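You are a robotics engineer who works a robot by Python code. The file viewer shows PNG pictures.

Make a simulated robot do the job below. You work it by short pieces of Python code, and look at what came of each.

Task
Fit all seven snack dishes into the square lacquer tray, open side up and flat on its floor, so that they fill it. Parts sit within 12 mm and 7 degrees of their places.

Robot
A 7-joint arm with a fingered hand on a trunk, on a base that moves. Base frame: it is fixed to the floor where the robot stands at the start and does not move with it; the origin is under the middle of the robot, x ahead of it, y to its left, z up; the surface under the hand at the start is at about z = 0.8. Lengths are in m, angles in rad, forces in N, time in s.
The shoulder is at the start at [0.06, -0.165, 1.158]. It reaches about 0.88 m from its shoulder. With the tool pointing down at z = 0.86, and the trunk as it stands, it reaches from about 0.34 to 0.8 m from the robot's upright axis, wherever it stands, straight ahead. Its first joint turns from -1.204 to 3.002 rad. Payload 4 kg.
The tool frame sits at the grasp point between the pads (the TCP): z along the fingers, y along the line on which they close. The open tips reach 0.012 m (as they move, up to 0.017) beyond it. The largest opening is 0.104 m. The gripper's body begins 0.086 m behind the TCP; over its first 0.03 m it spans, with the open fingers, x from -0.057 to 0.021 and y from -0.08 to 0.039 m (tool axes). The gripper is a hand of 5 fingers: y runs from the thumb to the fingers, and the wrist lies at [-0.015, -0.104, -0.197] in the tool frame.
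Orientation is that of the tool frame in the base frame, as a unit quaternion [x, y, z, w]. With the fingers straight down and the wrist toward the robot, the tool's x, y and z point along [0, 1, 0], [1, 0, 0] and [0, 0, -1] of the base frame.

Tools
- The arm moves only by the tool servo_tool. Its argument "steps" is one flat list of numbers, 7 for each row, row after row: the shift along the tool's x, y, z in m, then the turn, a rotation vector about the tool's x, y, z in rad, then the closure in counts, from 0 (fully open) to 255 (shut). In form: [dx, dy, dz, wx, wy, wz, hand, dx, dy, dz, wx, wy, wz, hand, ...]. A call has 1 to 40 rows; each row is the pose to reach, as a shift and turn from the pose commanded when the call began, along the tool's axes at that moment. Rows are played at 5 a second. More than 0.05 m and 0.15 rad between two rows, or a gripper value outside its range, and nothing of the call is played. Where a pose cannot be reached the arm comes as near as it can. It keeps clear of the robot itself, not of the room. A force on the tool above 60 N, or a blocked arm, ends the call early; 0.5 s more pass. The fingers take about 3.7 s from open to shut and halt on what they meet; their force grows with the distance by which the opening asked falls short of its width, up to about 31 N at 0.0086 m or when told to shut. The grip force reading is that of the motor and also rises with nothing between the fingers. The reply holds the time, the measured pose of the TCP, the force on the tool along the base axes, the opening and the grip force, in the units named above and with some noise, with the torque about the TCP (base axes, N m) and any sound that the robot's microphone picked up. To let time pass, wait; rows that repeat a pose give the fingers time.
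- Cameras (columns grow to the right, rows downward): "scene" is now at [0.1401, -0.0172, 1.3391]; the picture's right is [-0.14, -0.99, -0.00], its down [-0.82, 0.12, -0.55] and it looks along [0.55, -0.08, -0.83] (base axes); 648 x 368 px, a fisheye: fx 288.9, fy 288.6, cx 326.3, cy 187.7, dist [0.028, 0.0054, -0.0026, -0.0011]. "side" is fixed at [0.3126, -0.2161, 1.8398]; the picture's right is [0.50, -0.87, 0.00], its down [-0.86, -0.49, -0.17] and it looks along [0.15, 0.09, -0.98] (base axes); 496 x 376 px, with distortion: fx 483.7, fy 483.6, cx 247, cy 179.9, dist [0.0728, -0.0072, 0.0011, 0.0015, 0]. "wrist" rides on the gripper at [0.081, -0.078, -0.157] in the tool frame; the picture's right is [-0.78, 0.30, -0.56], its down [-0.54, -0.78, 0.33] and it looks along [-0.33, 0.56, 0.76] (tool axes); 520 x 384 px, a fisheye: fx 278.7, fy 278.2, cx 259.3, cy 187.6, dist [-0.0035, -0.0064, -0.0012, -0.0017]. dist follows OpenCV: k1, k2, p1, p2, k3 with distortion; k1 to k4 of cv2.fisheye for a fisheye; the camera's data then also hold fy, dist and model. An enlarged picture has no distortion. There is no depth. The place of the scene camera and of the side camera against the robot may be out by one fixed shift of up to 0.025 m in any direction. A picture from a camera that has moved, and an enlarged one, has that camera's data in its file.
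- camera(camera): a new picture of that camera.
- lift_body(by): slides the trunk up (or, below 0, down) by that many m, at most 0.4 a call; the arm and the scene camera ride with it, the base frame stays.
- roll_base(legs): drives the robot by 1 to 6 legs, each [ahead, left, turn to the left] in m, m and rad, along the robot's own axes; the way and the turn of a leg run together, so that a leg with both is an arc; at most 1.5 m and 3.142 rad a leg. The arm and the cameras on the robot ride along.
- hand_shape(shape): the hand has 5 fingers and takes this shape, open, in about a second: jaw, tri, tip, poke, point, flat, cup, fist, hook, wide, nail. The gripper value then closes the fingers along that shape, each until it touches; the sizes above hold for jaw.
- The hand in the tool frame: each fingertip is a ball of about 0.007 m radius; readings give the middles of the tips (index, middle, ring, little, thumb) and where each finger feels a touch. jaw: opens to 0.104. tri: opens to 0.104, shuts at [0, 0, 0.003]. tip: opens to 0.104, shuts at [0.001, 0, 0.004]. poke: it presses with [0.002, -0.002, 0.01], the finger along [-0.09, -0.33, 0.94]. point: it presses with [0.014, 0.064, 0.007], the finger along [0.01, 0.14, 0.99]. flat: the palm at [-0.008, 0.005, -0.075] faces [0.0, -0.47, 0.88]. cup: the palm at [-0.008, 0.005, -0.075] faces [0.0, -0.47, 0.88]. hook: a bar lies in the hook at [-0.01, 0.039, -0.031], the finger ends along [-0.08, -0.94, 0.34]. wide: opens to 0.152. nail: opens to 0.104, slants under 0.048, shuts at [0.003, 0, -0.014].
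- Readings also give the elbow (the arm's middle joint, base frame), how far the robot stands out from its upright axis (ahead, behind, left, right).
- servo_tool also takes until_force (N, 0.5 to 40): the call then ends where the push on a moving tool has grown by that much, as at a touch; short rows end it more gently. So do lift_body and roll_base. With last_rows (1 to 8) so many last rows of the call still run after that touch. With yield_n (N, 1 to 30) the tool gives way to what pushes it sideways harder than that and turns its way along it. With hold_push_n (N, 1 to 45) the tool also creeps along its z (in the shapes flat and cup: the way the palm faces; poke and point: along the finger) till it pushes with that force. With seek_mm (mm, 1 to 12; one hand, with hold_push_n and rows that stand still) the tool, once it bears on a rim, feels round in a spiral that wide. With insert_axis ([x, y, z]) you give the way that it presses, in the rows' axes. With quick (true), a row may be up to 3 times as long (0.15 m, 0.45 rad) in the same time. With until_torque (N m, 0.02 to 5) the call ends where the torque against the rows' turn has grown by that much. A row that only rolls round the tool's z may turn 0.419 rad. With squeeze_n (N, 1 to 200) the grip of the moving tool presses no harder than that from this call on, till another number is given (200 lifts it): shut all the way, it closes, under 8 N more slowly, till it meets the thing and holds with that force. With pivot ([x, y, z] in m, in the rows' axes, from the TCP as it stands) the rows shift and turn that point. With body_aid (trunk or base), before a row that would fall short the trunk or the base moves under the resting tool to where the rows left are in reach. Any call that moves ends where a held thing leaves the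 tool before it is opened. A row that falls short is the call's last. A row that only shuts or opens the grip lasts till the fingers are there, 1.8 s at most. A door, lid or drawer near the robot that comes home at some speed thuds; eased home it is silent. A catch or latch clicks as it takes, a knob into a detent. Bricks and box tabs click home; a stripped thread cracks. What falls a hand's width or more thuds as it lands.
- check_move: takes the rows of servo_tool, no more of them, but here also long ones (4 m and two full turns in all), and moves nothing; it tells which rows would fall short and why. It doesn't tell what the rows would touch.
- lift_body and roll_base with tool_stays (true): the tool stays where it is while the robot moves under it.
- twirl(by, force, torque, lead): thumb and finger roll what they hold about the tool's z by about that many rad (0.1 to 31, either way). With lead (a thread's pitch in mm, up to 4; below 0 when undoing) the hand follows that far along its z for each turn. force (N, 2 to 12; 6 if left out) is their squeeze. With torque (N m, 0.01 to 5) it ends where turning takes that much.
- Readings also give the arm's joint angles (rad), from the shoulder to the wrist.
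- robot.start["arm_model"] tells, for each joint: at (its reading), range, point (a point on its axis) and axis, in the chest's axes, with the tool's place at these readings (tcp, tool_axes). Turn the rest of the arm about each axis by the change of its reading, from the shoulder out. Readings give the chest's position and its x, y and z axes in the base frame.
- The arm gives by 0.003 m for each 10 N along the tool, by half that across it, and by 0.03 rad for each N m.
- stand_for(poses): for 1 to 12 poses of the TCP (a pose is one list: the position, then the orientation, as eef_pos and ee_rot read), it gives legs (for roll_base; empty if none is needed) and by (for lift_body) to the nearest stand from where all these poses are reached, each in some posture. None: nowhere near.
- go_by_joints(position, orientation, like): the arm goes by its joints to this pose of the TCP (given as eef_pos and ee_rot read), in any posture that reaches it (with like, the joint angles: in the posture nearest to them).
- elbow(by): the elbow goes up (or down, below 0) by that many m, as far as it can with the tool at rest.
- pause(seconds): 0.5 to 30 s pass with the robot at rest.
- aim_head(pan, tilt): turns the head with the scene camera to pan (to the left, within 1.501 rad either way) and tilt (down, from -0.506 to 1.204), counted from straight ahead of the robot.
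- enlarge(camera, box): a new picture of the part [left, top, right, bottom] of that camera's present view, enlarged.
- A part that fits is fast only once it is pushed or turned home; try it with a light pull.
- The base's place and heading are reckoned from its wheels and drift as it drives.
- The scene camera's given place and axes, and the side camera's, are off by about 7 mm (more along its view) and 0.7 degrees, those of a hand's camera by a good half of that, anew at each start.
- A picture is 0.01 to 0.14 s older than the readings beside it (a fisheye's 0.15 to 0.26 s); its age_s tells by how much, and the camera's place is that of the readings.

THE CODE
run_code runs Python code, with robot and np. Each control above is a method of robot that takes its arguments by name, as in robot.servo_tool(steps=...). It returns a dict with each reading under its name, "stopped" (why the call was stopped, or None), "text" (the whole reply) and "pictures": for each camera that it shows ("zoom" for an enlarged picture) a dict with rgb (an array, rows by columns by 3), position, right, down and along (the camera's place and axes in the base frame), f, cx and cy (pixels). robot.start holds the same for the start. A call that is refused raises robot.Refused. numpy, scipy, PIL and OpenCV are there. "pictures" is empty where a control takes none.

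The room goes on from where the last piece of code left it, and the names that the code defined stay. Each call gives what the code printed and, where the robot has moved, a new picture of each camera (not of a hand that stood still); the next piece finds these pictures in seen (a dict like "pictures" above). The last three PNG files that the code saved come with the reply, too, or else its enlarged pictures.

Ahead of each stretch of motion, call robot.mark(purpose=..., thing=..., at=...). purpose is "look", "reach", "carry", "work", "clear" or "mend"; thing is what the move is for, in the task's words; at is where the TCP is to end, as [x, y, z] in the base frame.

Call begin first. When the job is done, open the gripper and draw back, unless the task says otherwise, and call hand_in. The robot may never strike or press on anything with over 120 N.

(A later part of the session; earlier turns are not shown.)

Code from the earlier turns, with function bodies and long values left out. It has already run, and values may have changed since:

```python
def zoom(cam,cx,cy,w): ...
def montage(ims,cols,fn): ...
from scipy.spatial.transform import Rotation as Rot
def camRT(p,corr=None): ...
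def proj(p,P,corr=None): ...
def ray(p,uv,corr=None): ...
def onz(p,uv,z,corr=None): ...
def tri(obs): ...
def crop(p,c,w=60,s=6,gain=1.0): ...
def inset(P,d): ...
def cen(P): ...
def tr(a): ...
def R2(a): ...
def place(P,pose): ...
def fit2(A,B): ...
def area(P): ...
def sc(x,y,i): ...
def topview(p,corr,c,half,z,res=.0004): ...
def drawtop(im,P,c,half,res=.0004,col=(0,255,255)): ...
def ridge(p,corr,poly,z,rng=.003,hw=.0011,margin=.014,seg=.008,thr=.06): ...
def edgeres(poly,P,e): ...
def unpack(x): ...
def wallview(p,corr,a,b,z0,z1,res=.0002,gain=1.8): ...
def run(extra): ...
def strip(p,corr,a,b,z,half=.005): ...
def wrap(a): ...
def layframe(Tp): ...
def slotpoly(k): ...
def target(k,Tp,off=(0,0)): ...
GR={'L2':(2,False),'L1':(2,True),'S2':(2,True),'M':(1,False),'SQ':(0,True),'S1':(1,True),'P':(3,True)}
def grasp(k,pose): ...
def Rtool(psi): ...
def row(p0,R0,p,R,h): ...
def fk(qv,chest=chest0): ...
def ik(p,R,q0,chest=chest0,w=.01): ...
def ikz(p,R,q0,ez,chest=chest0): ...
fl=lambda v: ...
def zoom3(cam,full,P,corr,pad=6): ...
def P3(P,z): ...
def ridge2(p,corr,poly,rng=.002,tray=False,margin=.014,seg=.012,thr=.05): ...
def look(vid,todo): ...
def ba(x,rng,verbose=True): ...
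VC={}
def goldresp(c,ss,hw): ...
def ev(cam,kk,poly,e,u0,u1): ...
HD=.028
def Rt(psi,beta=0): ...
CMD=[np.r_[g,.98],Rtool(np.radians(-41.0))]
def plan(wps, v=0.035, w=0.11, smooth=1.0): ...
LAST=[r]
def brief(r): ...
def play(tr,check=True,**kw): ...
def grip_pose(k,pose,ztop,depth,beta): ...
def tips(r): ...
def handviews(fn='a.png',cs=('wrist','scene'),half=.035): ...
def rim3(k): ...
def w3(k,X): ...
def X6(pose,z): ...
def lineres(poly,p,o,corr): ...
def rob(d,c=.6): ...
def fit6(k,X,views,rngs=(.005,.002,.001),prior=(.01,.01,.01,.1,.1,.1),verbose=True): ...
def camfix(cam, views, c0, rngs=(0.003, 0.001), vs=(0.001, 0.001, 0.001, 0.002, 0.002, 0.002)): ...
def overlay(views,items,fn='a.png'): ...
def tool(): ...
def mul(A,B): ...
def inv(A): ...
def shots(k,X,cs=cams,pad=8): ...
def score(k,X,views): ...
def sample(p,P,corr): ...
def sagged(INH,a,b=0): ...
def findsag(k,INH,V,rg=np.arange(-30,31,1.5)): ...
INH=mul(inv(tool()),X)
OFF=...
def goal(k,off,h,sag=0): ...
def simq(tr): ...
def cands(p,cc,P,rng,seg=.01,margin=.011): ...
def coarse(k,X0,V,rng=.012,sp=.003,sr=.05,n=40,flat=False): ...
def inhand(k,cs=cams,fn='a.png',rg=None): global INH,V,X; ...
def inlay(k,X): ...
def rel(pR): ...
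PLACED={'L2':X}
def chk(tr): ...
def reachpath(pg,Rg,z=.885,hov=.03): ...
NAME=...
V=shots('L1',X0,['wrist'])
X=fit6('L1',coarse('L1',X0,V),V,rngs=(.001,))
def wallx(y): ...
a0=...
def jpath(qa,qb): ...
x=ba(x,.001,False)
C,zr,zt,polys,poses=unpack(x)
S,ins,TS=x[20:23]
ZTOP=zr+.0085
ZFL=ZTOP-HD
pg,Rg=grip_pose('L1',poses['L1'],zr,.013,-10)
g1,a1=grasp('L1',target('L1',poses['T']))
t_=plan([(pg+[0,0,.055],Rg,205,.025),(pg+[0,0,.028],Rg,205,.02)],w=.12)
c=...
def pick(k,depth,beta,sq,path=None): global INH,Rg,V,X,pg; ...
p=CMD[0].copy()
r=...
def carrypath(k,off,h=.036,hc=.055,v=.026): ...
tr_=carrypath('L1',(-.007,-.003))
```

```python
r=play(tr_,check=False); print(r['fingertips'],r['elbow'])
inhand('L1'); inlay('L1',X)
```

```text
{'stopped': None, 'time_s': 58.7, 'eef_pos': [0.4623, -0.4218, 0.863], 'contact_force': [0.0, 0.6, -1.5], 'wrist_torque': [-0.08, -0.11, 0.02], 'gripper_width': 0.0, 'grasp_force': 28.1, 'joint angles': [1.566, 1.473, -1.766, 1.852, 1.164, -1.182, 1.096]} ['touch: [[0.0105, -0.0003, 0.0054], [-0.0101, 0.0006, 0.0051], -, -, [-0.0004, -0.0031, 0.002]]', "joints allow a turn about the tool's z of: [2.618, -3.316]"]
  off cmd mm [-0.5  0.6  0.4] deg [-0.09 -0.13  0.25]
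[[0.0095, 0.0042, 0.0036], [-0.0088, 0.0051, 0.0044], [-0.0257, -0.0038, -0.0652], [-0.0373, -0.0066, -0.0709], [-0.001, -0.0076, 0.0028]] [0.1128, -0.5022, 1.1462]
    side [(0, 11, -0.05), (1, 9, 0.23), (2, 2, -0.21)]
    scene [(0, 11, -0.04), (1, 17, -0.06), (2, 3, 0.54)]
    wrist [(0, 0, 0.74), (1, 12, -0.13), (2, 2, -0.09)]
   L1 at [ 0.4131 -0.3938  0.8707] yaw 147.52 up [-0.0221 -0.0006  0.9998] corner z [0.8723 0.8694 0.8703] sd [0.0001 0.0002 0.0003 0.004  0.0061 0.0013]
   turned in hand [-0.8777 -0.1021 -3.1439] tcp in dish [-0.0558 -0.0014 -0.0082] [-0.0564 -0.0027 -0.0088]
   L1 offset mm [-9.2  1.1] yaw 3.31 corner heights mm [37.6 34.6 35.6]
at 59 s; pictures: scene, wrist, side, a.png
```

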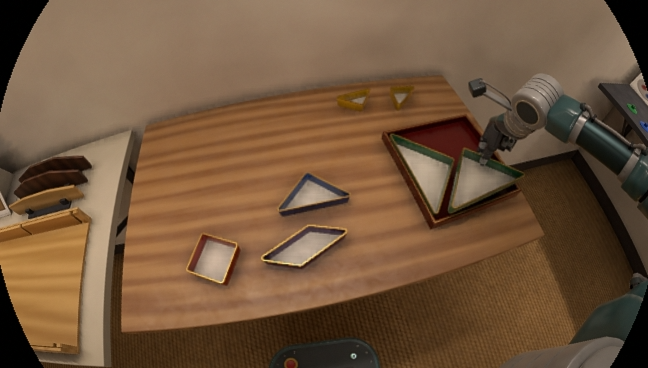

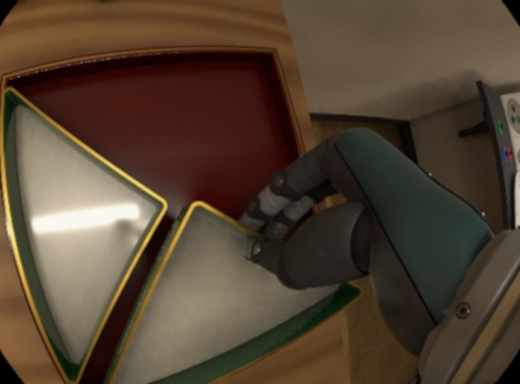

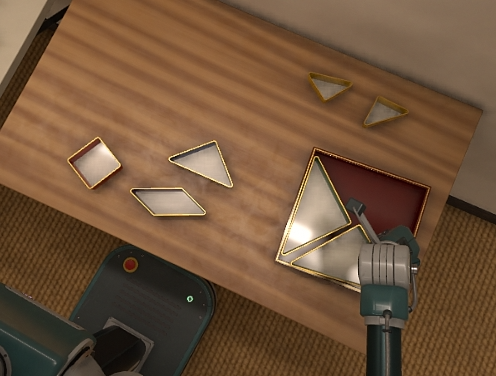

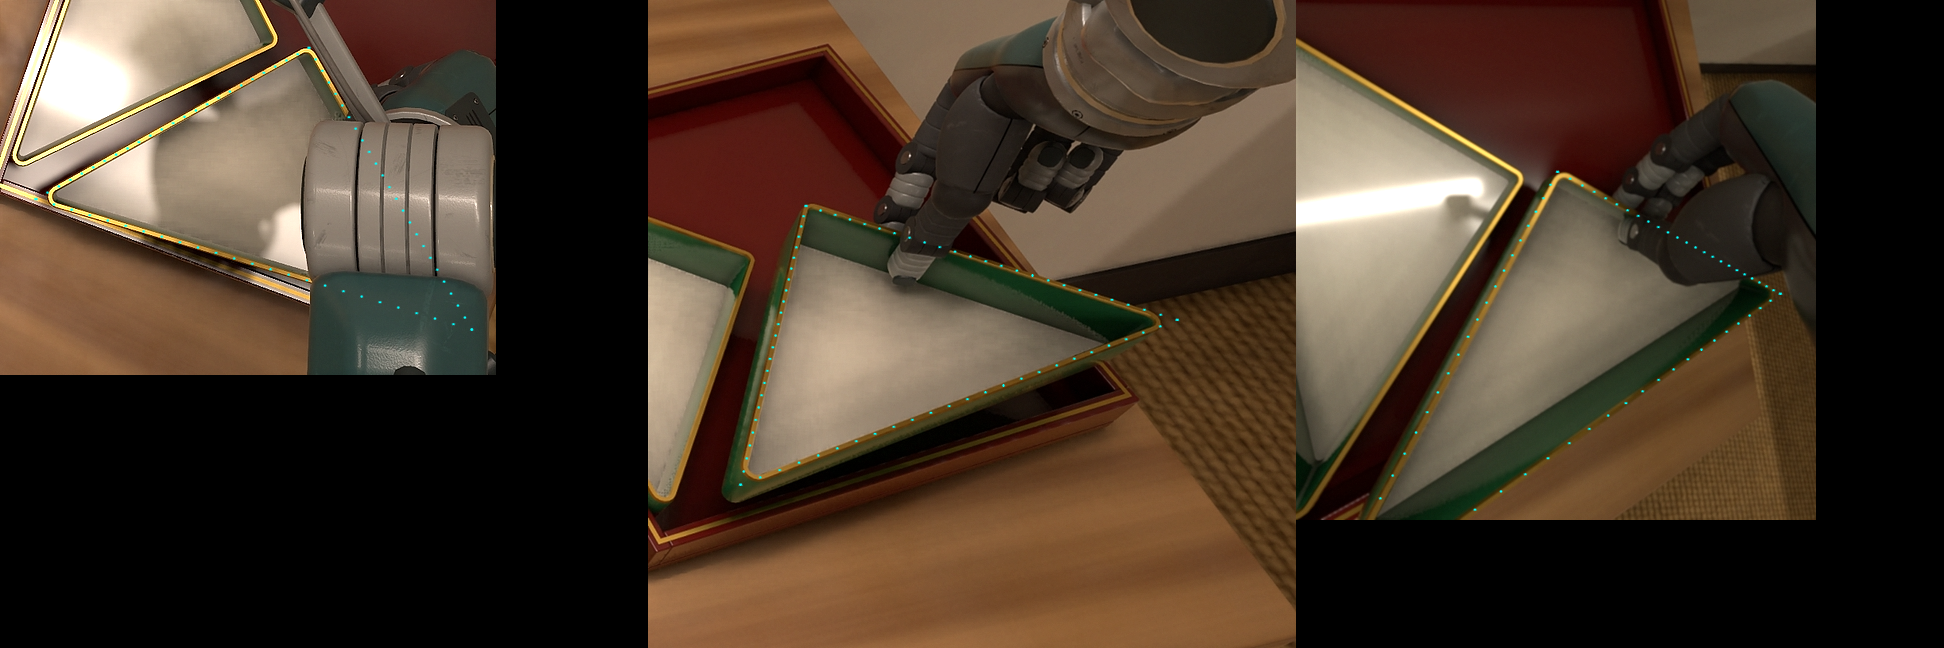

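```python
def recal(vid,todo):
    global x,C,zr,zt,polys,poses,S,ins,TS,ZTOP,ZFL
    look(vid,todo); x=ba(x,.002,False); C,zr,zt,polys,poses=unpack(x); S,ins,TS=x[20:23]; print(C[2],x[18:23],VC.get((vid,2))); ZTOP=zr+.0085; ZFL=ZTOP-HD
recal(7,{'wrist':['T'],'scene':['T']})
inhand('L1'); inlay('L1',X)
def lower(k,wl,uf=5,v=.005):
    return play(plan([(*rel(goal(k,o,h)),255,v) for o,h in wl],w=.025,smooth=.8),until_force=uf)
r=lower('L1',[((-.006,-.0035),.029),((-.004,-.002),.004)])
inhand('L1'); inlay('L1',X)
```

```text
[-0.004   0.003   0.0099  0.0001  0.0013  0.0027] [0.826  0.8257 0.2404 0.0023 0.2484] [-0.0002  0.0001 -0.0001  0.0002  0.     -0.0007]
    side [(0, 11, -0.04), (1, 7, 0.33), (2, 1, -0.3)]
    scene [(0, 11, -0.08), (1, 17, -0.06), (2, 3, 0.47)]
    wrist [(0, 0, 0.7), (1, 12, -0.08), (2, 2, -0.01)]
   L1 at [ 0.413  -0.3939  0.8706] yaw 147.53 up [-0.021  -0.0016  0.9998] corner z [0.8722 0.8695 0.8701] sd [0.0001 0.0002 0.0003 0.0037 0.006  0.0013]
   turned in hand [ 0.0851  0.0076 -0.0121] tcp in dish [-0.0564 -0.0027 -0.0088] [-0.0565 -0.0028 -0.0086]
   L1 offset mm [-9.1  1.2] yaw 3.31 corner heights mm [37.7 35.  35.7]
{'stopped': None, 'time_s': 61.0, 'eef_pos': [0.4637, -0.4208, 0.8287], 'contact_force': [-0.8, 0.0, -1.9], 'wrist_torque': [-0.05, -0.12, 0.0], 'gripper_width': 0.0, 'grasp_force': 28.3, 'joint angles': [1.499, 1.429, -1.791, 1.813, 1.127, -1.145, 1.196]} ['touch: [[0.0088, 0.0002, 0.0049], [-0.0107, 0.0012, 0.0053], -, -, [-0.0011, -0.0031, 0.0012]]', "joints allow a turn about the tool's z of: [2.618, -2.793]"]
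  off cmd mm [ 0.4 -1.1 -0.8] deg [ 0.23 -0.07 -0.04]
    side [(0, 11, 0.01), (1, 11, -0.08), (2, 2, 0.12)]
    scene [(0, 6, 0.32), (1, 17, 0.04), (2, 3, -0.92)]
    wrist [(0, 0, -0.76), (1, 8, 0.16), (2, 0, 0.93)]
   L1 at [ 0.4166 -0.3888  0.8374] yaw 142.89 up [-0.0168 -0.0049  0.9998] corner z [0.8387 0.837  0.8364] sd [0.0001 0.0002 0.0003 0.0036 0.0056 0.0013]
   turned in hand [-0.8042  0.8709  0.8386] tcp in dish [-0.0565 -0.0028 -0.0086] [-0.0568 -0.0028 -0.0093]
   L1 offset mm [-4.6 -3.2] yaw -1.33 corner heights mm [4.2 2.5 1.9]
at 61 s; pictures: scene, wrist, side, a.png
```

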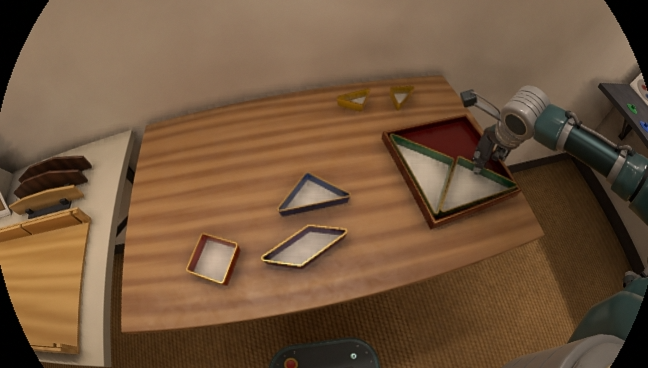

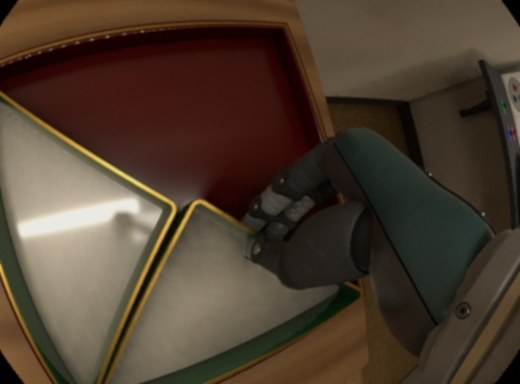

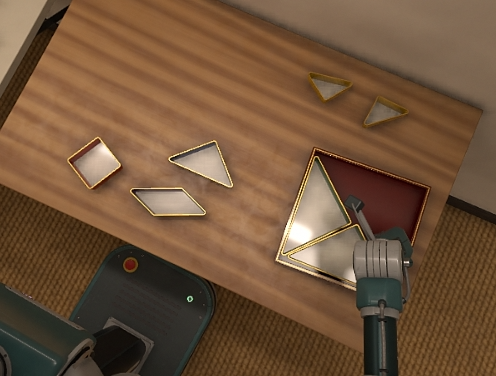

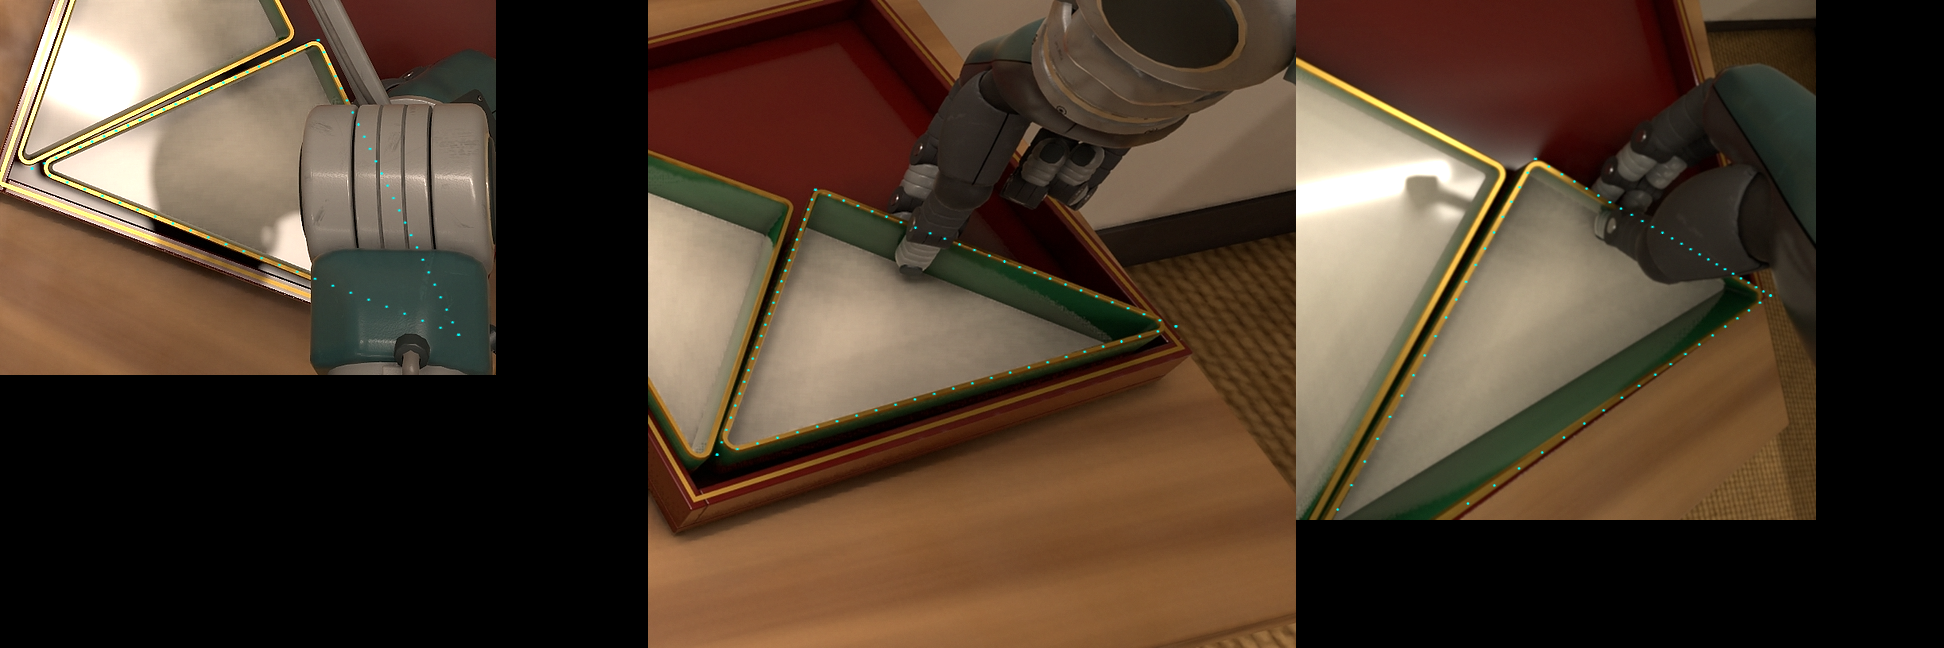

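```python
def release(k,h=208):
    global X,V
    robot.mark(purpose='clear',thing=NAME[k],at=fl(CMD[0]+[0,0,.04]))
    r=play([(CMD[0],CMD[1],h)],check=False)
    X0=mul(tool(),INH); V=shots(k,X0); X=fit6(k,coarse(k,X0,V,rng=.005,sp=.001,sr=.02),V,rngs=(.001,.0008)); inlay(k,X); overlay(V,[(w3(k,X),(0,255,255))]); PLACED[k]=X
r=lower('L1',[((.0012,.0008),-.0005)],v=.003)
release('L1')
```

```text
{'stopped': None, 'time_s': 62.4, 'eef_pos': [0.4604, -0.4132, 0.8248], 'contact_force': [0.0, 0.4, -1.7], 'wrist_torque': [-0.06, -0.11, -0.02], 'gripper_width': 0.0, 'grasp_force': 27.8, 'joint angles': [1.538, 1.417, -1.85, 1.829, 1.126, -1.143, 1.203]} ['touch: [[0.0082, 0.0003, 0.0055], [-0.0105, 0.0014, 0.0052], -, -, [-0.0009, -0.0029, 0.0024]]', "joints allow a turn about the tool's z of: [2.618, -3.316]"]
  off cmd mm [ 1.4  0.4 -0.6] deg [ 0.22  0.07 -0.16]
{'stopped': None, 'time_s': 64.1, 'eef_pos': [0.4574, -0.4121, 0.8243], 'contact_force': [0.3, -0.3, -0.2], 'wrist_torque': [-0.01, 0.02, 0.01], 'gripper_width': 0.018, 'grasp_force': 0.1, 'joint angles': [1.538, 1.415, -1.85, 1.826, 1.129, -1.143, 1.201]} ['mean force: [-0.16, -0.31, -0.37]', 'touch: [[0.0045, 0.0177, 0.0119], -, -, -, -]', "joints allow a turn about the tool's z of: [2.618, -3.316]"]
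  off cmd mm [-1.6  1.5 -1.1] deg [ 0.22  0.07 -0.16]
    side [(0, 11, -0.03), (1, 11, 0.09), (2, 1, -0.3)]
    scene [(0, 11, 0.15), (1, 17, -0.08), (2, 7, -0.1)]
    wrist [(0, 7, -0.37), (1, 11, -0.1), (2, 3, -0.02)]
   L1 at [ 0.4108 -0.3816  0.8338] yaw 144.16 up [0.0125 0.0071 0.9999] corner z [0.8327 0.8337 0.8349] sd [0.0001 0.0002 0.0003 0.0034 0.0058 0.0012]
   L1 offset mm [3.4 1.4] yaw -0.06 corner heights mm [-1.8 -0.8  0.4]
at 64 s; pictures: scene, wrist, side, a.png
```

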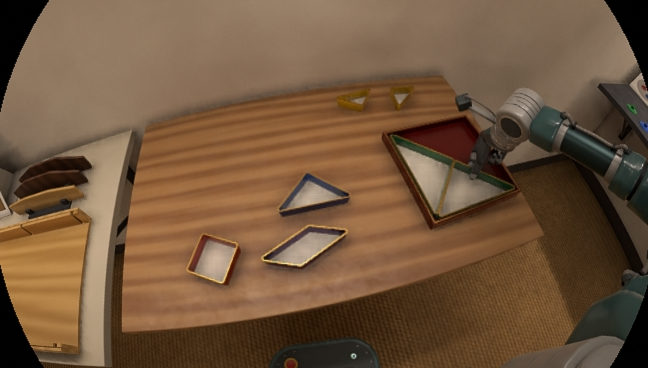

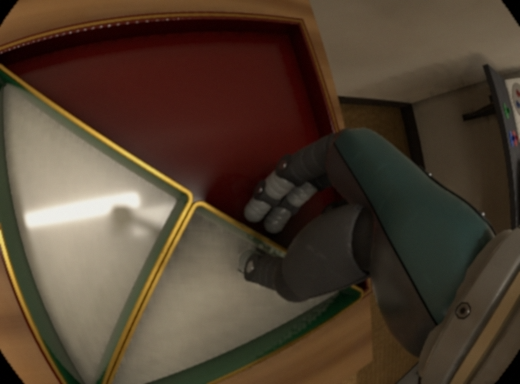

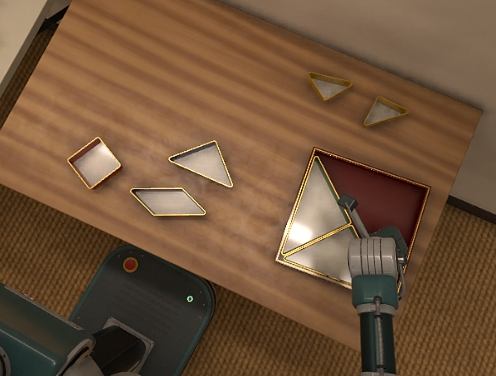

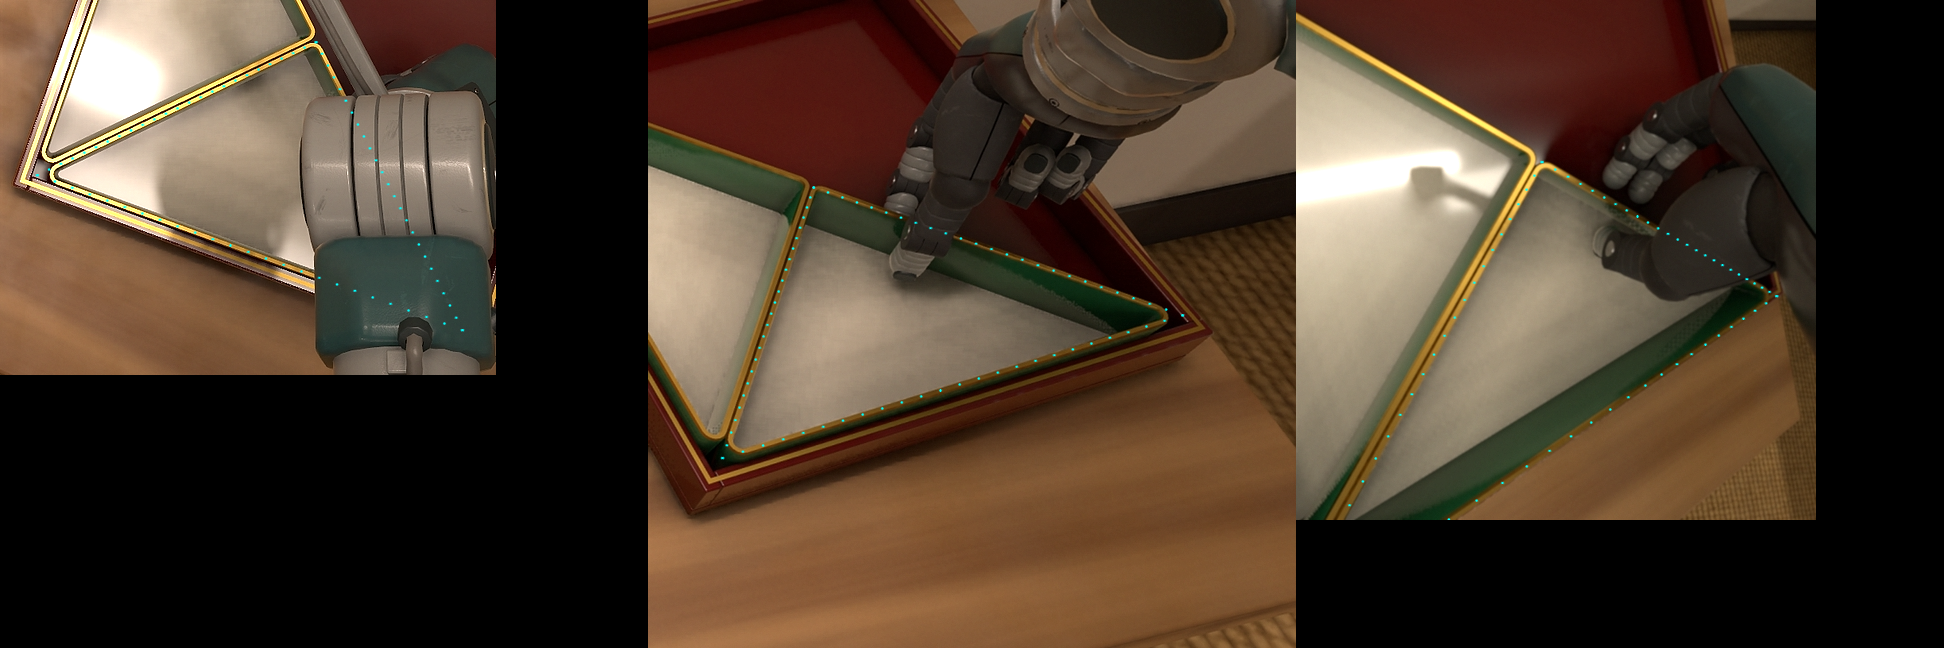

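```python
def precheck(k,depth,beta,z=.885):
    pg,Rg=grip_pose(k,poses[k],zr,depth,beta); p1,R1=grip_pose(k,target(k,poses['T']),ZTOP,depth,beta)
    c=chk(reachpath(pg,Rg,z)+[(pg,Rg,205),(pg+[-.01,0,.055],Rg,255),(p1+[0,0,.055],R1,255),(p1,R1,255)]); print(k,c); return c.startswith('every')
r=play(plan([(CMD[0]+[0,0,.04],CMD[1],208,.018)],smooth=.8))
assert precheck('S2',.011,-4)
pick('S2',.011,-4,16)
```

```text
{'stopped': None, 'time_s': 65.4, 'eef_pos': [0.4582, -0.412, 0.8671], 'contact_force': [-0.8, 0.8, -0.5], 'wrist_torque': [-0.02, 0.02, -0.01], 'gripper_width': 0.0181, 'grasp_force': 0.1, 'joint angles': [1.592, 1.449, -1.784, 1.866, 1.176, -1.251, 1.157]} ["joints allow a turn about the tool's z of: [2.443, -3.316]"]
  off cmd mm [-0.8  1.6  1.7] deg [ 0.22  0.07 -0.16]
S2 every row is in reach
{'stopped': None, 'time_s': 69.1, 'eef_pos': [0.7642, -0.3195, 0.8482], 'contact_force': [-0.3, -0.1, 0.1], 'wrist_torque': [0.0, -0.01, 0.01], 'gripper_width': 0.0183, 'grasp_force': 0.0, 'joint angles': [1.421, 0.571, -1.593, 0.634, 1.539, -0.831, 0.075]} ["joints allow a turn about the tool's z of: [1.047, -0.175]"]
  off cmd mm [ 1.6  0.6 -0.3] deg [ 0.18  0.05 -0.1 ]
    wrist [(0, 4, -0.02), (1, 7, -0.01), (2, 1, -0.14)]
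   S2 at [ 0.7362 -0.3211  0.826 ] yaw -179.33 up [-0.  0.  1.] corner z [0.826 0.826 0.826] sd [0.0003 0.0003 0.0003 0.002  0.002  0.0078]
   seen shift mm [-0.9 -0.7  0. ]
{'stopped': None, 'time_s': 70.8, 'eef_pos': [0.7627, -0.3209, 0.8192], 'contact_force': [-0.5, -0.7, 0.3], 'wrist_torque': [-0.01, -0.02, 0.01], 'gripper_width': 0.0183, 'grasp_force': 0.1, 'joint angles': [1.367, 0.541, -1.571, 0.576, 1.543, -0.792, 0.028]} ["joints allow a turn about the tool's z of: [0.873, -0.175]"]
  off cmd mm [ 1.8 -0.2  0.4] deg [-0.03  0.34  0.3 ]
{'stopped': None, 'time_s': 72.5, 'eef_pos': [0.7627, -0.321, 0.8192], 'contact_force': [-0.2, -0.5, 0.5], 'wrist_torque': [-0.01, -0.01, -0.01], 'gripper_width': 0.0, 'grasp_force': 16.0, 'joint angles': [1.367, 0.543, -1.573, 0.578, 1.541, -0.791, 0.03]} ['mean force: [0.21, 0.09, 0.13]', 'touch: [[0.0086, 0.0033, 0.0044], [-0.0087, 0.0024, 0.0038], -, -, [-0.0001, -0.0009, 0.0027]]', "joints allow a turn about the tool's z of: [0.873, -0.175]"]
  off cmd mm [ 1.8 -0.3  0.4] deg [-0.03  0.34  0.3 ]
[[0.0084, 0.007, 0.0044], [-0.0094, 0.0073, 0.0045], [-0.025, -0.0069, -0.0608], [-0.0361, -0.0088, -0.0666], [0.0004, -0.0058, 0.0029]]
    side [(0, 5, 0.02), (1, 3, 0.04)]
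    scene [(0, 1, -0.14), (1, 3, 0.0), (2, 1, -0.23)]
    wrist [(0, 2, -0.05), (1, 7, 0.0)]
   S2 at [ 0.7385 -0.321   0.8233] yaw -179.87 up [0.0564 0.0715 0.9958] corner z [0.8199 0.8243 0.8254] sd [0.0003 0.0002 0.0005 0.0234 0.0203 0.0053]
   turned in hand [ 3.2978 -4.0177  0.6236] tcp in dish [-0.0256  0.0009 -0.0068] [-0.0244 -0.0001 -0.0027]
at 73 s; pictures: scene, wrist, side, a.png
```

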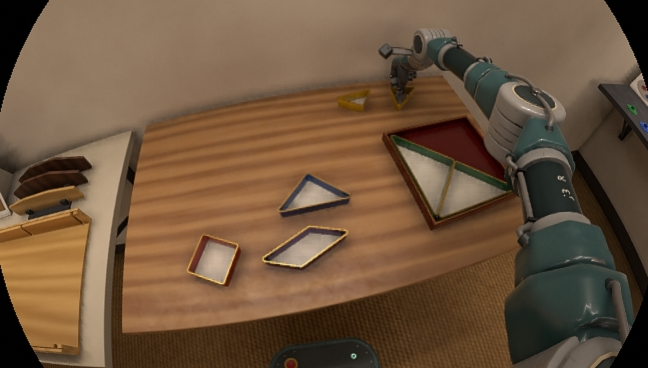

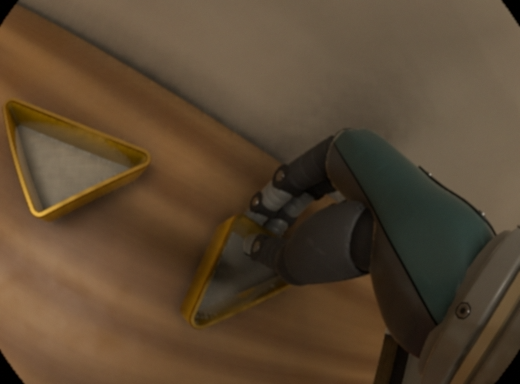

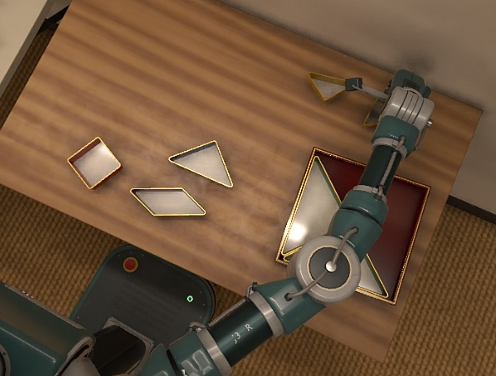

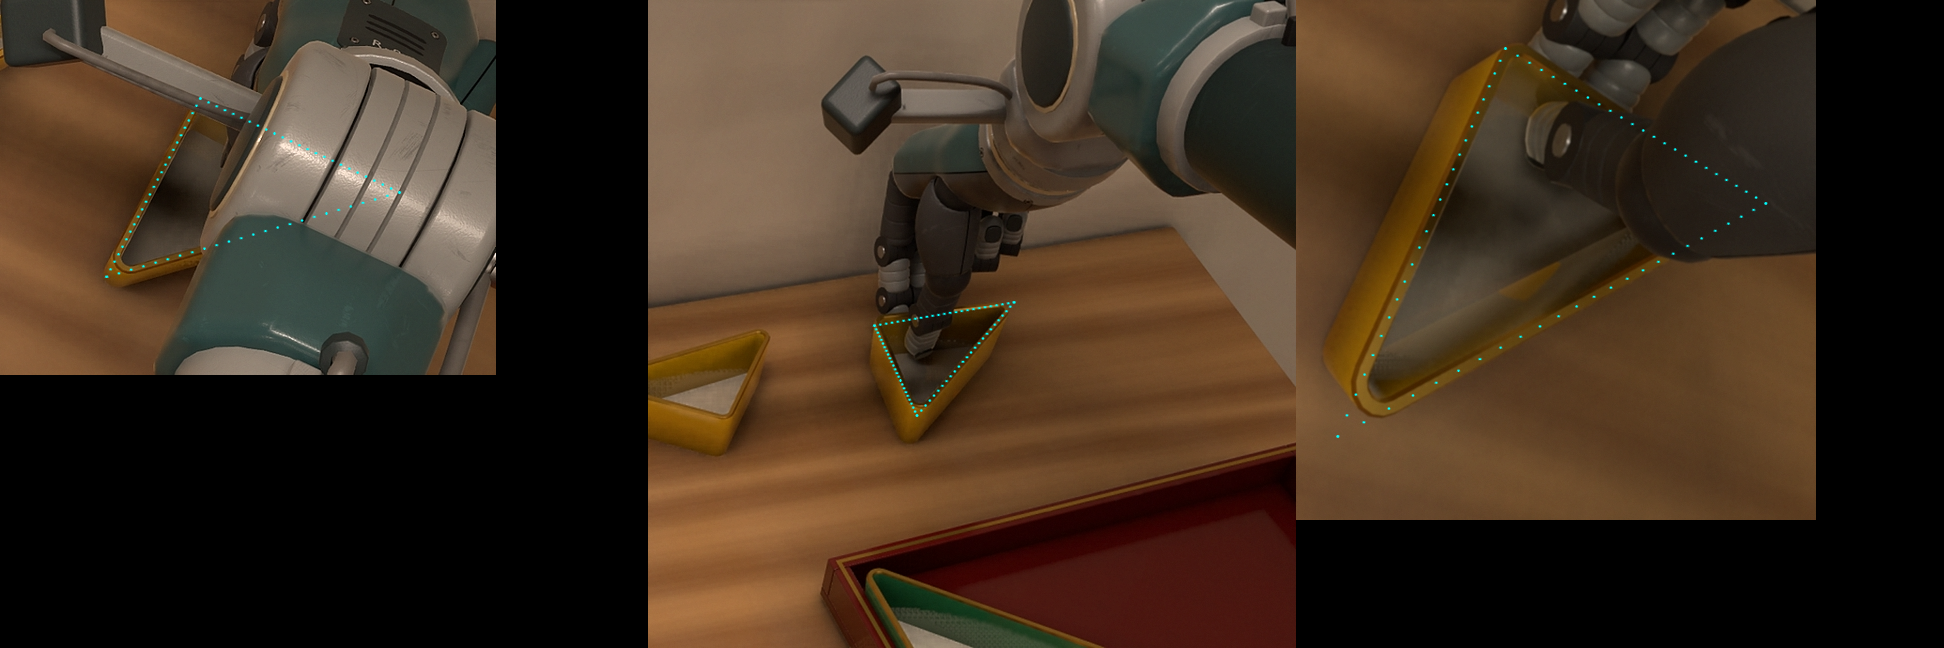

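```python
def flatfit(k,X0,V): return fit6(k,coarse(k,X0,V,rng=.005,sp=.0015,sr=.02,flat=True),V,rngs=(.001,.0008),prior=(.003,.003,.0002,.002,.002,.03))
X=flatfit('S2',X6(poses['S2'],zr),V); INH=mul(inv(tool()),X); print(inv(INH)[0])
def carry(k,off,h=.038,hc=.055,v=.03,back=(0,0),sag=0):
    p=CMD[0].copy(); p1,R1=goal(k,off,hc,-sag); p2,R2_=goal(k,off,h,-sag)
    robot.mark(purpose='carry',thing=NAME[k],at=fl(goal(k,OFF[k],0)[0]))
    Rl=CMD[1]@Rot.from_rotvec([np.radians(sag)*(1 if GR[k][1] else -1),0,0]).as_matrix()
    tr_=plan([(p+[0,0,.012],CMD[1],255,.01),(np.r_[p[:2]+back,p1[2]],Rl,255,.018),(p1,R1,255,v),(p2,R2_,255,.012)],w=.1,smooth=1.3)
    r=play(tr_); print(r['fingertips']); LAST[0]=robot.pause(seconds=.5); print(LAST[0]['eef_pos'],LAST[0].get('mean force'))
carry('S2',(.0035,-.003),back=(-.012,0),sag=2)
inhand('S2'); inlay('S2',X)
```

```text
side [(0, 1, 0.68), (1, 3, -0.19)]
    scene [(1, 3, 0.05), (2, 3, 0.31)]
    wrist [(0, 3, -0.09), (1, 7, 0.15)]
   S2 at [ 0.7378 -0.3202  0.8253] yaw -179.86 up [ 0.0002 -0.0003  1.    ] corner z [0.8253 0.8253 0.8253] sd [0.0003 0.0002 0.0002 0.002  0.002  0.0048]
[-0.0249  0.0008 -0.0061]
{'stopped': None, 'time_s': 77.4, 'eef_pos': [0.4657, -0.4549, 0.8685], 'contact_force': [0.6, 0.5, -0.6], 'wrist_torque': [0.0, 0.0, -0.02], 'gripper_width': 0.0, 'grasp_force': 16.5, 'joint angles': [1.344, 1.468, -1.524, 1.452, 2.056, -1.115, -1.133]} ['touch: [[0.0082, 0.0016, 0.0041], [-0.0085, 0.0022, 0.0041], -, -, [-0.0002, -0.0013, 0.0027]]', "joints allow a turn about the tool's z of: [3.665, -2.094]"]
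  off cmd mm [-0.5  1.8  2.1] deg [ 0.22 -0.02 -0.04]
[[0.0084, 0.007, 0.0044], [-0.0094, 0.0073, 0.0045], [-0.0249, -0.0054, -0.065], [-0.037, -0.006, -0.0709], [0.0004, -0.0058, 0.0029]]
[0.4659, -0.4549, 0.8684] [-0.2, -0.22, -0.54]
    side [(0, 6, -0.09), (1, 2, 0.06)]
    scene [(0, 6, -0.06), (1, 8, -0.0), (2, 6, -0.04)]
    wrist [(0, 6, 0.08), (1, 8, -0.06), (2, 1, -0.08)]
   S2 at [ 0.4523 -0.4754  0.8766] yaw -125.87 up [0.0245 0.0262 0.9994] corner z [0.8758 0.8785 0.8754] sd [0.0002 0.0002 0.0003 0.0098 0.0095 0.0066]
   turned in hand [0.2222 0.1872 0.0371] tcp in dish [-0.0249  0.0008 -0.0061] [-0.0249 -0.001  -0.0073]
   S2 offset mm [ 4.3 -4.5] yaw -0.1 corner heights mm [41.3 44.  40.9]
at 78 s; pictures: scene, wrist, side, a.png
```

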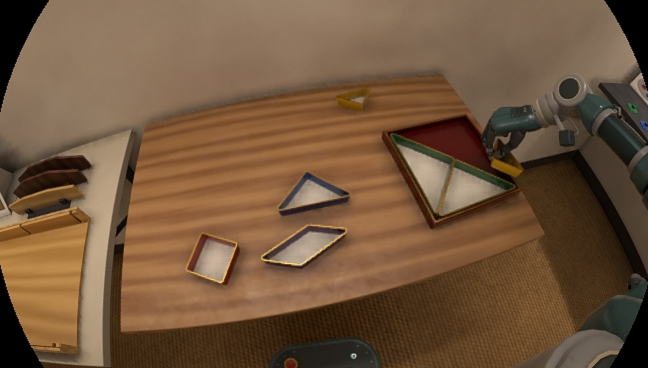

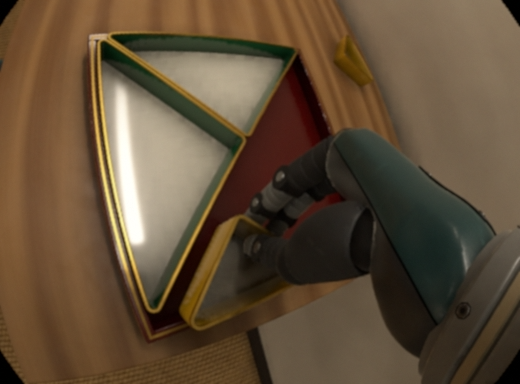

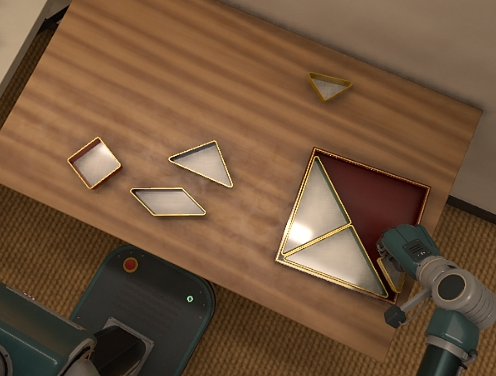

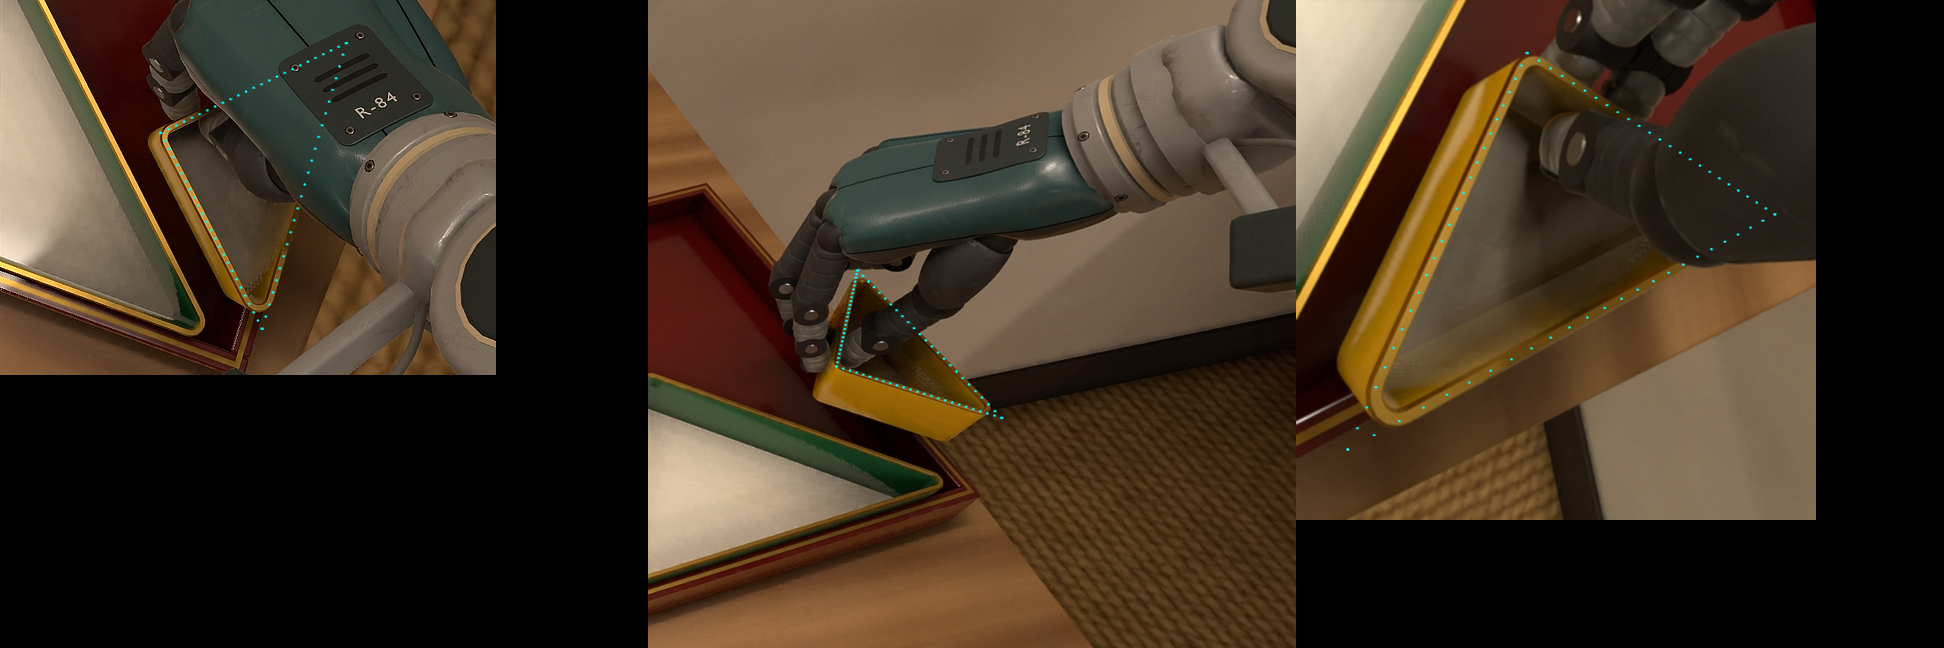

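```python
for k in ['L1','L2']:
    Vk=shots(k,PLACED[k]); PLACED[k]=fit6(k,PLACED[k],Vk,rngs=(.001,.0008),verbose=False); inlay(k,PLACED[k])
r=lower('S2',[((.003,-.002),.028),((.0015,.001),.008),((0,.0035),0)],uf=4)
inhand('S2'); o,ya=inlay('S2',X)
```

```text
L1 offset mm [3.2 1.3] yaw -0.04 corner heights mm [-1.5 -0.9  0.6]
   L2 offset mm [1.2 1.4] yaw 0.03 corner heights mm [-0.4 -0.1 -1.6]
{'stopped': None, 'time_s': 80.6, 'eef_pos': [0.4587, -0.4619, 0.8255], 'contact_force': [-0.5, 0.8, -0.8], 'wrist_torque': [0.04, 0.0, 0.02], 'gripper_width': 0.0, 'grasp_force': 16.3, 'joint angles': [1.246, 1.463, -1.552, 1.41, 2.149, -1.011, -1.262]} ['touch: [[0.0077, 0.002, 0.0043], [-0.01, 0.0024, 0.0047], -, -, [-0.0015, -0.0017, 0.0027]]', "joints allow a turn about the tool's z of: [3.665, -2.094]"]
  off cmd mm [-0.4  0.2  0.3] deg [ 0.01  0.14 -0.19]
    side [(0, 6, 0.15), (1, 2, -0.11)]
    scene [(0, 6, 0.01), (1, 7, -0.04), (2, 5, 0.01)]
    wrist [(0, 0, -0.66), (1, 4, 0.24), (2, 0, 0.41)]
   S2 at [ 0.4458 -0.4821  0.8342] yaw -125.33 up [-0.0087  0.0082  0.9999] corner z [0.8338 0.834  0.8348] sd [0.0002 0.0003 0.0004 0.0129 0.0123 0.0102]
   turned in hand [-0.1602 -0.7255 -0.5553] tcp in dish [-0.0249 -0.001  -0.0073] [-0.0239 -0.0013 -0.0086]
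   S2 offset mm [-1.2  3. ] yaw 0.45 corner heights mm [-0.7 -0.5  0.3]
at 81 s; pictures: scene, wrist, side, a.png
```

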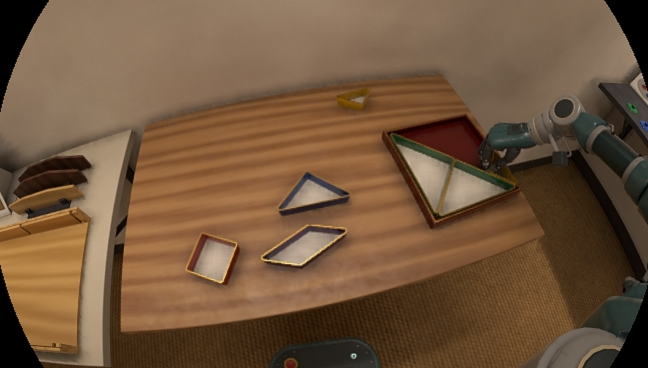

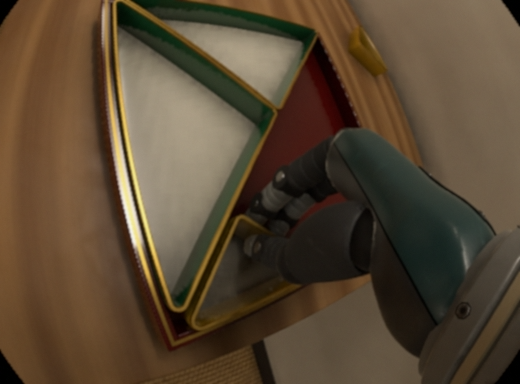

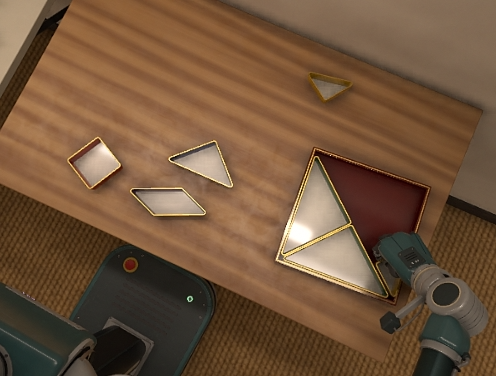

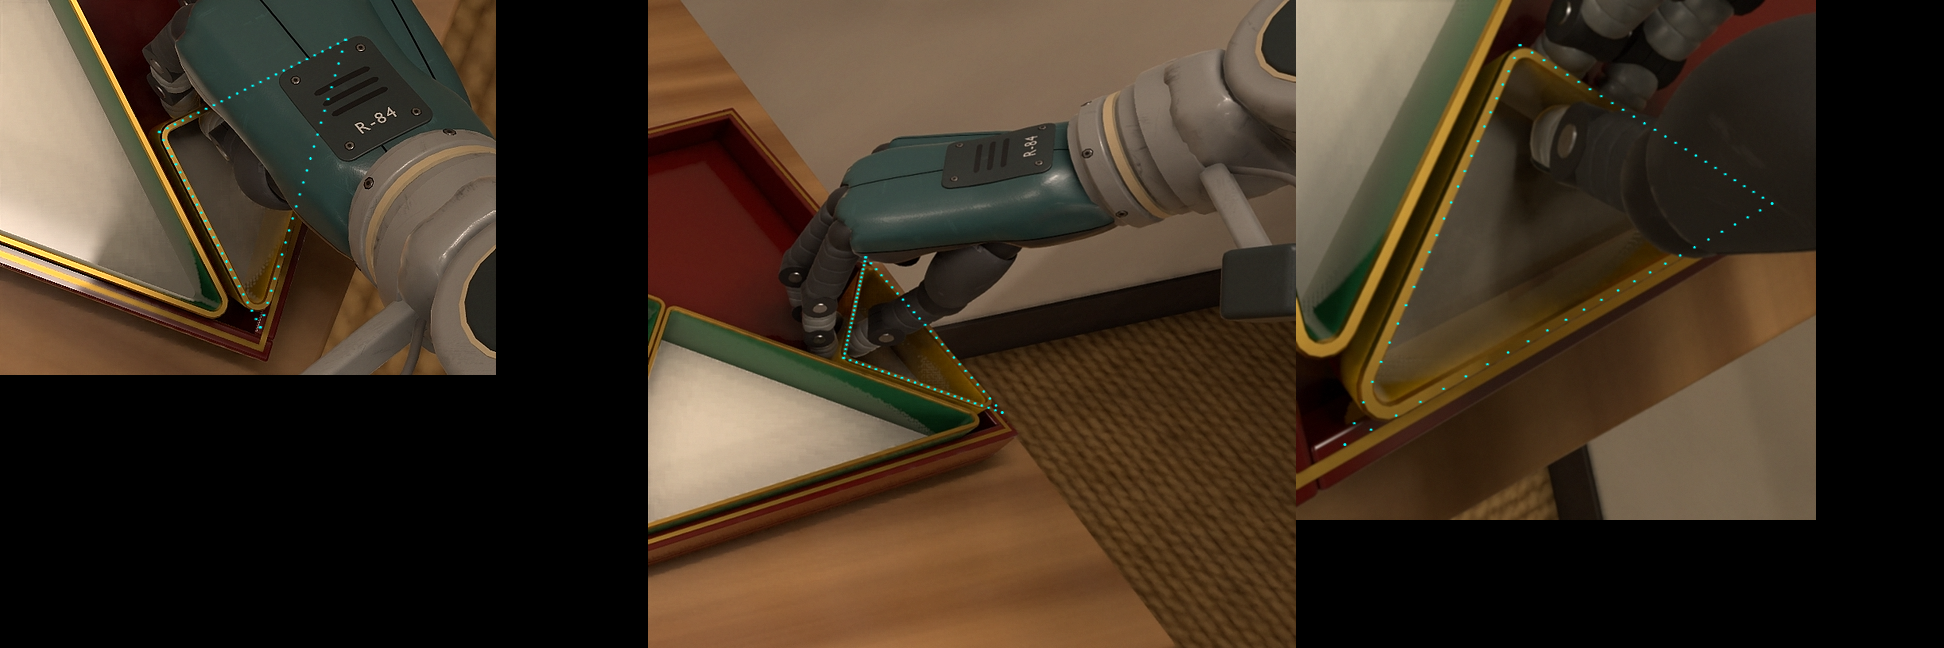

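```python
release('S2')
r=play(plan([(CMD[0]+[0,0,.04],CMD[1],208,.018)],smooth=.8))
assert precheck('M',.012,9)
pick('M',.012,9,22)
```

```text
{'stopped': None, 'time_s': 82.1, 'eef_pos': [0.4586, -0.4619, 0.8256], 'contact_force': [0.2, 0.0, -1.5], 'wrist_torque': [-0.03, 0.02, 0.02], 'gripper_width': 0.018, 'grasp_force': 0.1, 'joint angles': [1.246, 1.463, -1.552, 1.41, 2.147, -1.011, -1.26]} ['mean force: [-0.06, 0.44, 0.13]', "joints allow a turn about the tool's z of: [3.665, -2.094]"]
  off cmd mm [-0.5  0.2  0.4] deg [-0.1   0.17 -0.19]
    side [(0, 6, 0.04), (1, 2, 0.05), (2, 1, 0.1)]
    scene [(0, 6, 0.03), (1, 7, -0.01), (2, 6, -0.05)]
    wrist [(0, 0, -0.78), (1, 0, -1.04), (2, 1, 0.01)]
   S2 at [ 0.4458 -0.4825  0.8341] yaw -125.66 up [-0.005   0.011   0.9999] corner z [0.8336 0.8341 0.8344] sd [0.0002 0.0002 0.0003 0.0106 0.0103 0.0084]
   S2 offset mm [-1.6  3. ] yaw 0.12 corner heights mm [-0.9 -0.4 -0. ]
{'stopped': None, 'time_s': 83.3, 'eef_pos': [0.4583, -0.4645, 0.8654], 'contact_force': [-0.6, -0.6, -0.1], 'wrist_torque': [0.02, -0.03, -0.01], 'gripper_width': 0.018, 'grasp_force': 0.1, 'joint angles': [1.297, 1.496, -1.494, 1.447, 2.103, -1.098, -1.192]} ["joints allow a turn about the tool's z of: [3.665, -2.094]"]
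  off cmd mm [-0.8 -2.4  0.2] deg [-0.1   0.17 -0.19]
M every row is in reach
{'stopped': None, 'time_s': 86.9, 'eef_pos': [0.4278, -0.0419, 0.8482], 'contact_force': [0.2, 0.7, 0.0], 'wrist_torque': [-0.02, 0.01, 0.0], 'gripper_width': 0.0183, 'grasp_force': 0.0, 'joint angles': [1.127, 0.773, -1.609, 2.388, 0.298, -1.538, 1.546]} ["joints allow a turn about the tool's z of: [0.524, -4.712]"]
  off cmd mm [-0.7  0.4  0.7] deg [0.24 0.08 0.08]
    wrist [(0, 11, -0.02), (1, 10, -0.02), (2, 1, -0.04)]
   M at [ 0.4531 -0.0403  0.8258] yaw 140.26 up [ 0.0002 -0.0001  1.    ] corner z [0.8258 0.8259 0.8258] sd [0.0003 0.0002 0.0003 0.002  0.002  0.0043]
   seen shift mm [-1.  -0.3 -0.1]
{'stopped': None, 'time_s': 88.5, 'eef_pos': [0.4296, -0.0413, 0.8181], 'contact_force': [-1.0, -0.7, 0.5], 'wrist_torque': [0.02, 0.01, -0.02], 'gripper_width': 0.0183, 'grasp_force': 0.1, 'joint angles': [1.084, 0.766, -1.66, 2.334, 0.218, -1.487, 1.569]} ["joints allow a turn about the tool's z of: [1.222, -1.222]"]
  off cmd mm [0.3 1.5 1.4] deg [0.39 0.23 0.15]
{'stopped': None, 'time_s': 90.2, 'eef_pos': [0.4295, -0.041, 0.818], 'contact_force': [0.7, 0.9, 0.6], 'wrist_torque': [0.01, 0.01, -0.01], 'gripper_width': 0.0, 'grasp_force': 22.1, 'joint angles': [1.084, 0.766, -1.66, 2.334, 0.216, -1.485, 1.569]} ['mean force: [0.12, -0.24, 0.11]', 'touch: [[0.0091, 0.003, 0.0027], [-0.0102, 0.0036, 0.0037], -, -, [-0.0019, -0.001, 0.0034]]', "joints allow a turn about the tool's z of: [1.222, -1.222]"]
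  off cmd mm [0.2 1.8 1.3] deg [0.47 0.15 0.15]
[[0.0101, 0.0074, 0.0039], [-0.0111, 0.0066, 0.003], [-0.0258, -0.0075, -0.0602], [-0.0359, -0.0073, -0.0668], [-0.0019, -0.0055, 0.0023]]
    side [(0, 11, 0.09), (1, 6, 0.15), (2, 11, 0.01)]
    scene [(0, 9, 0.11), (1, 2, -0.43)]
    wrist [(0, 11, -0.15), (1, 8, 0.04)]
   M at [ 0.4547 -0.04    0.8285] yaw 141.56 up [-0.0126  0.0019  0.9999] corner z [0.8292 0.8279 0.8285] sd [0.0002 0.0002 0.0005 0.0118 0.0103 0.0033]
   turned in hand [-0.7017  0.042  -1.4261] tcp in dish [ 0.0183  0.0165 -0.008 ] [ 0.0193  0.0165 -0.0102]
at 90 s; pictures: scene, wrist, side, a.png
```

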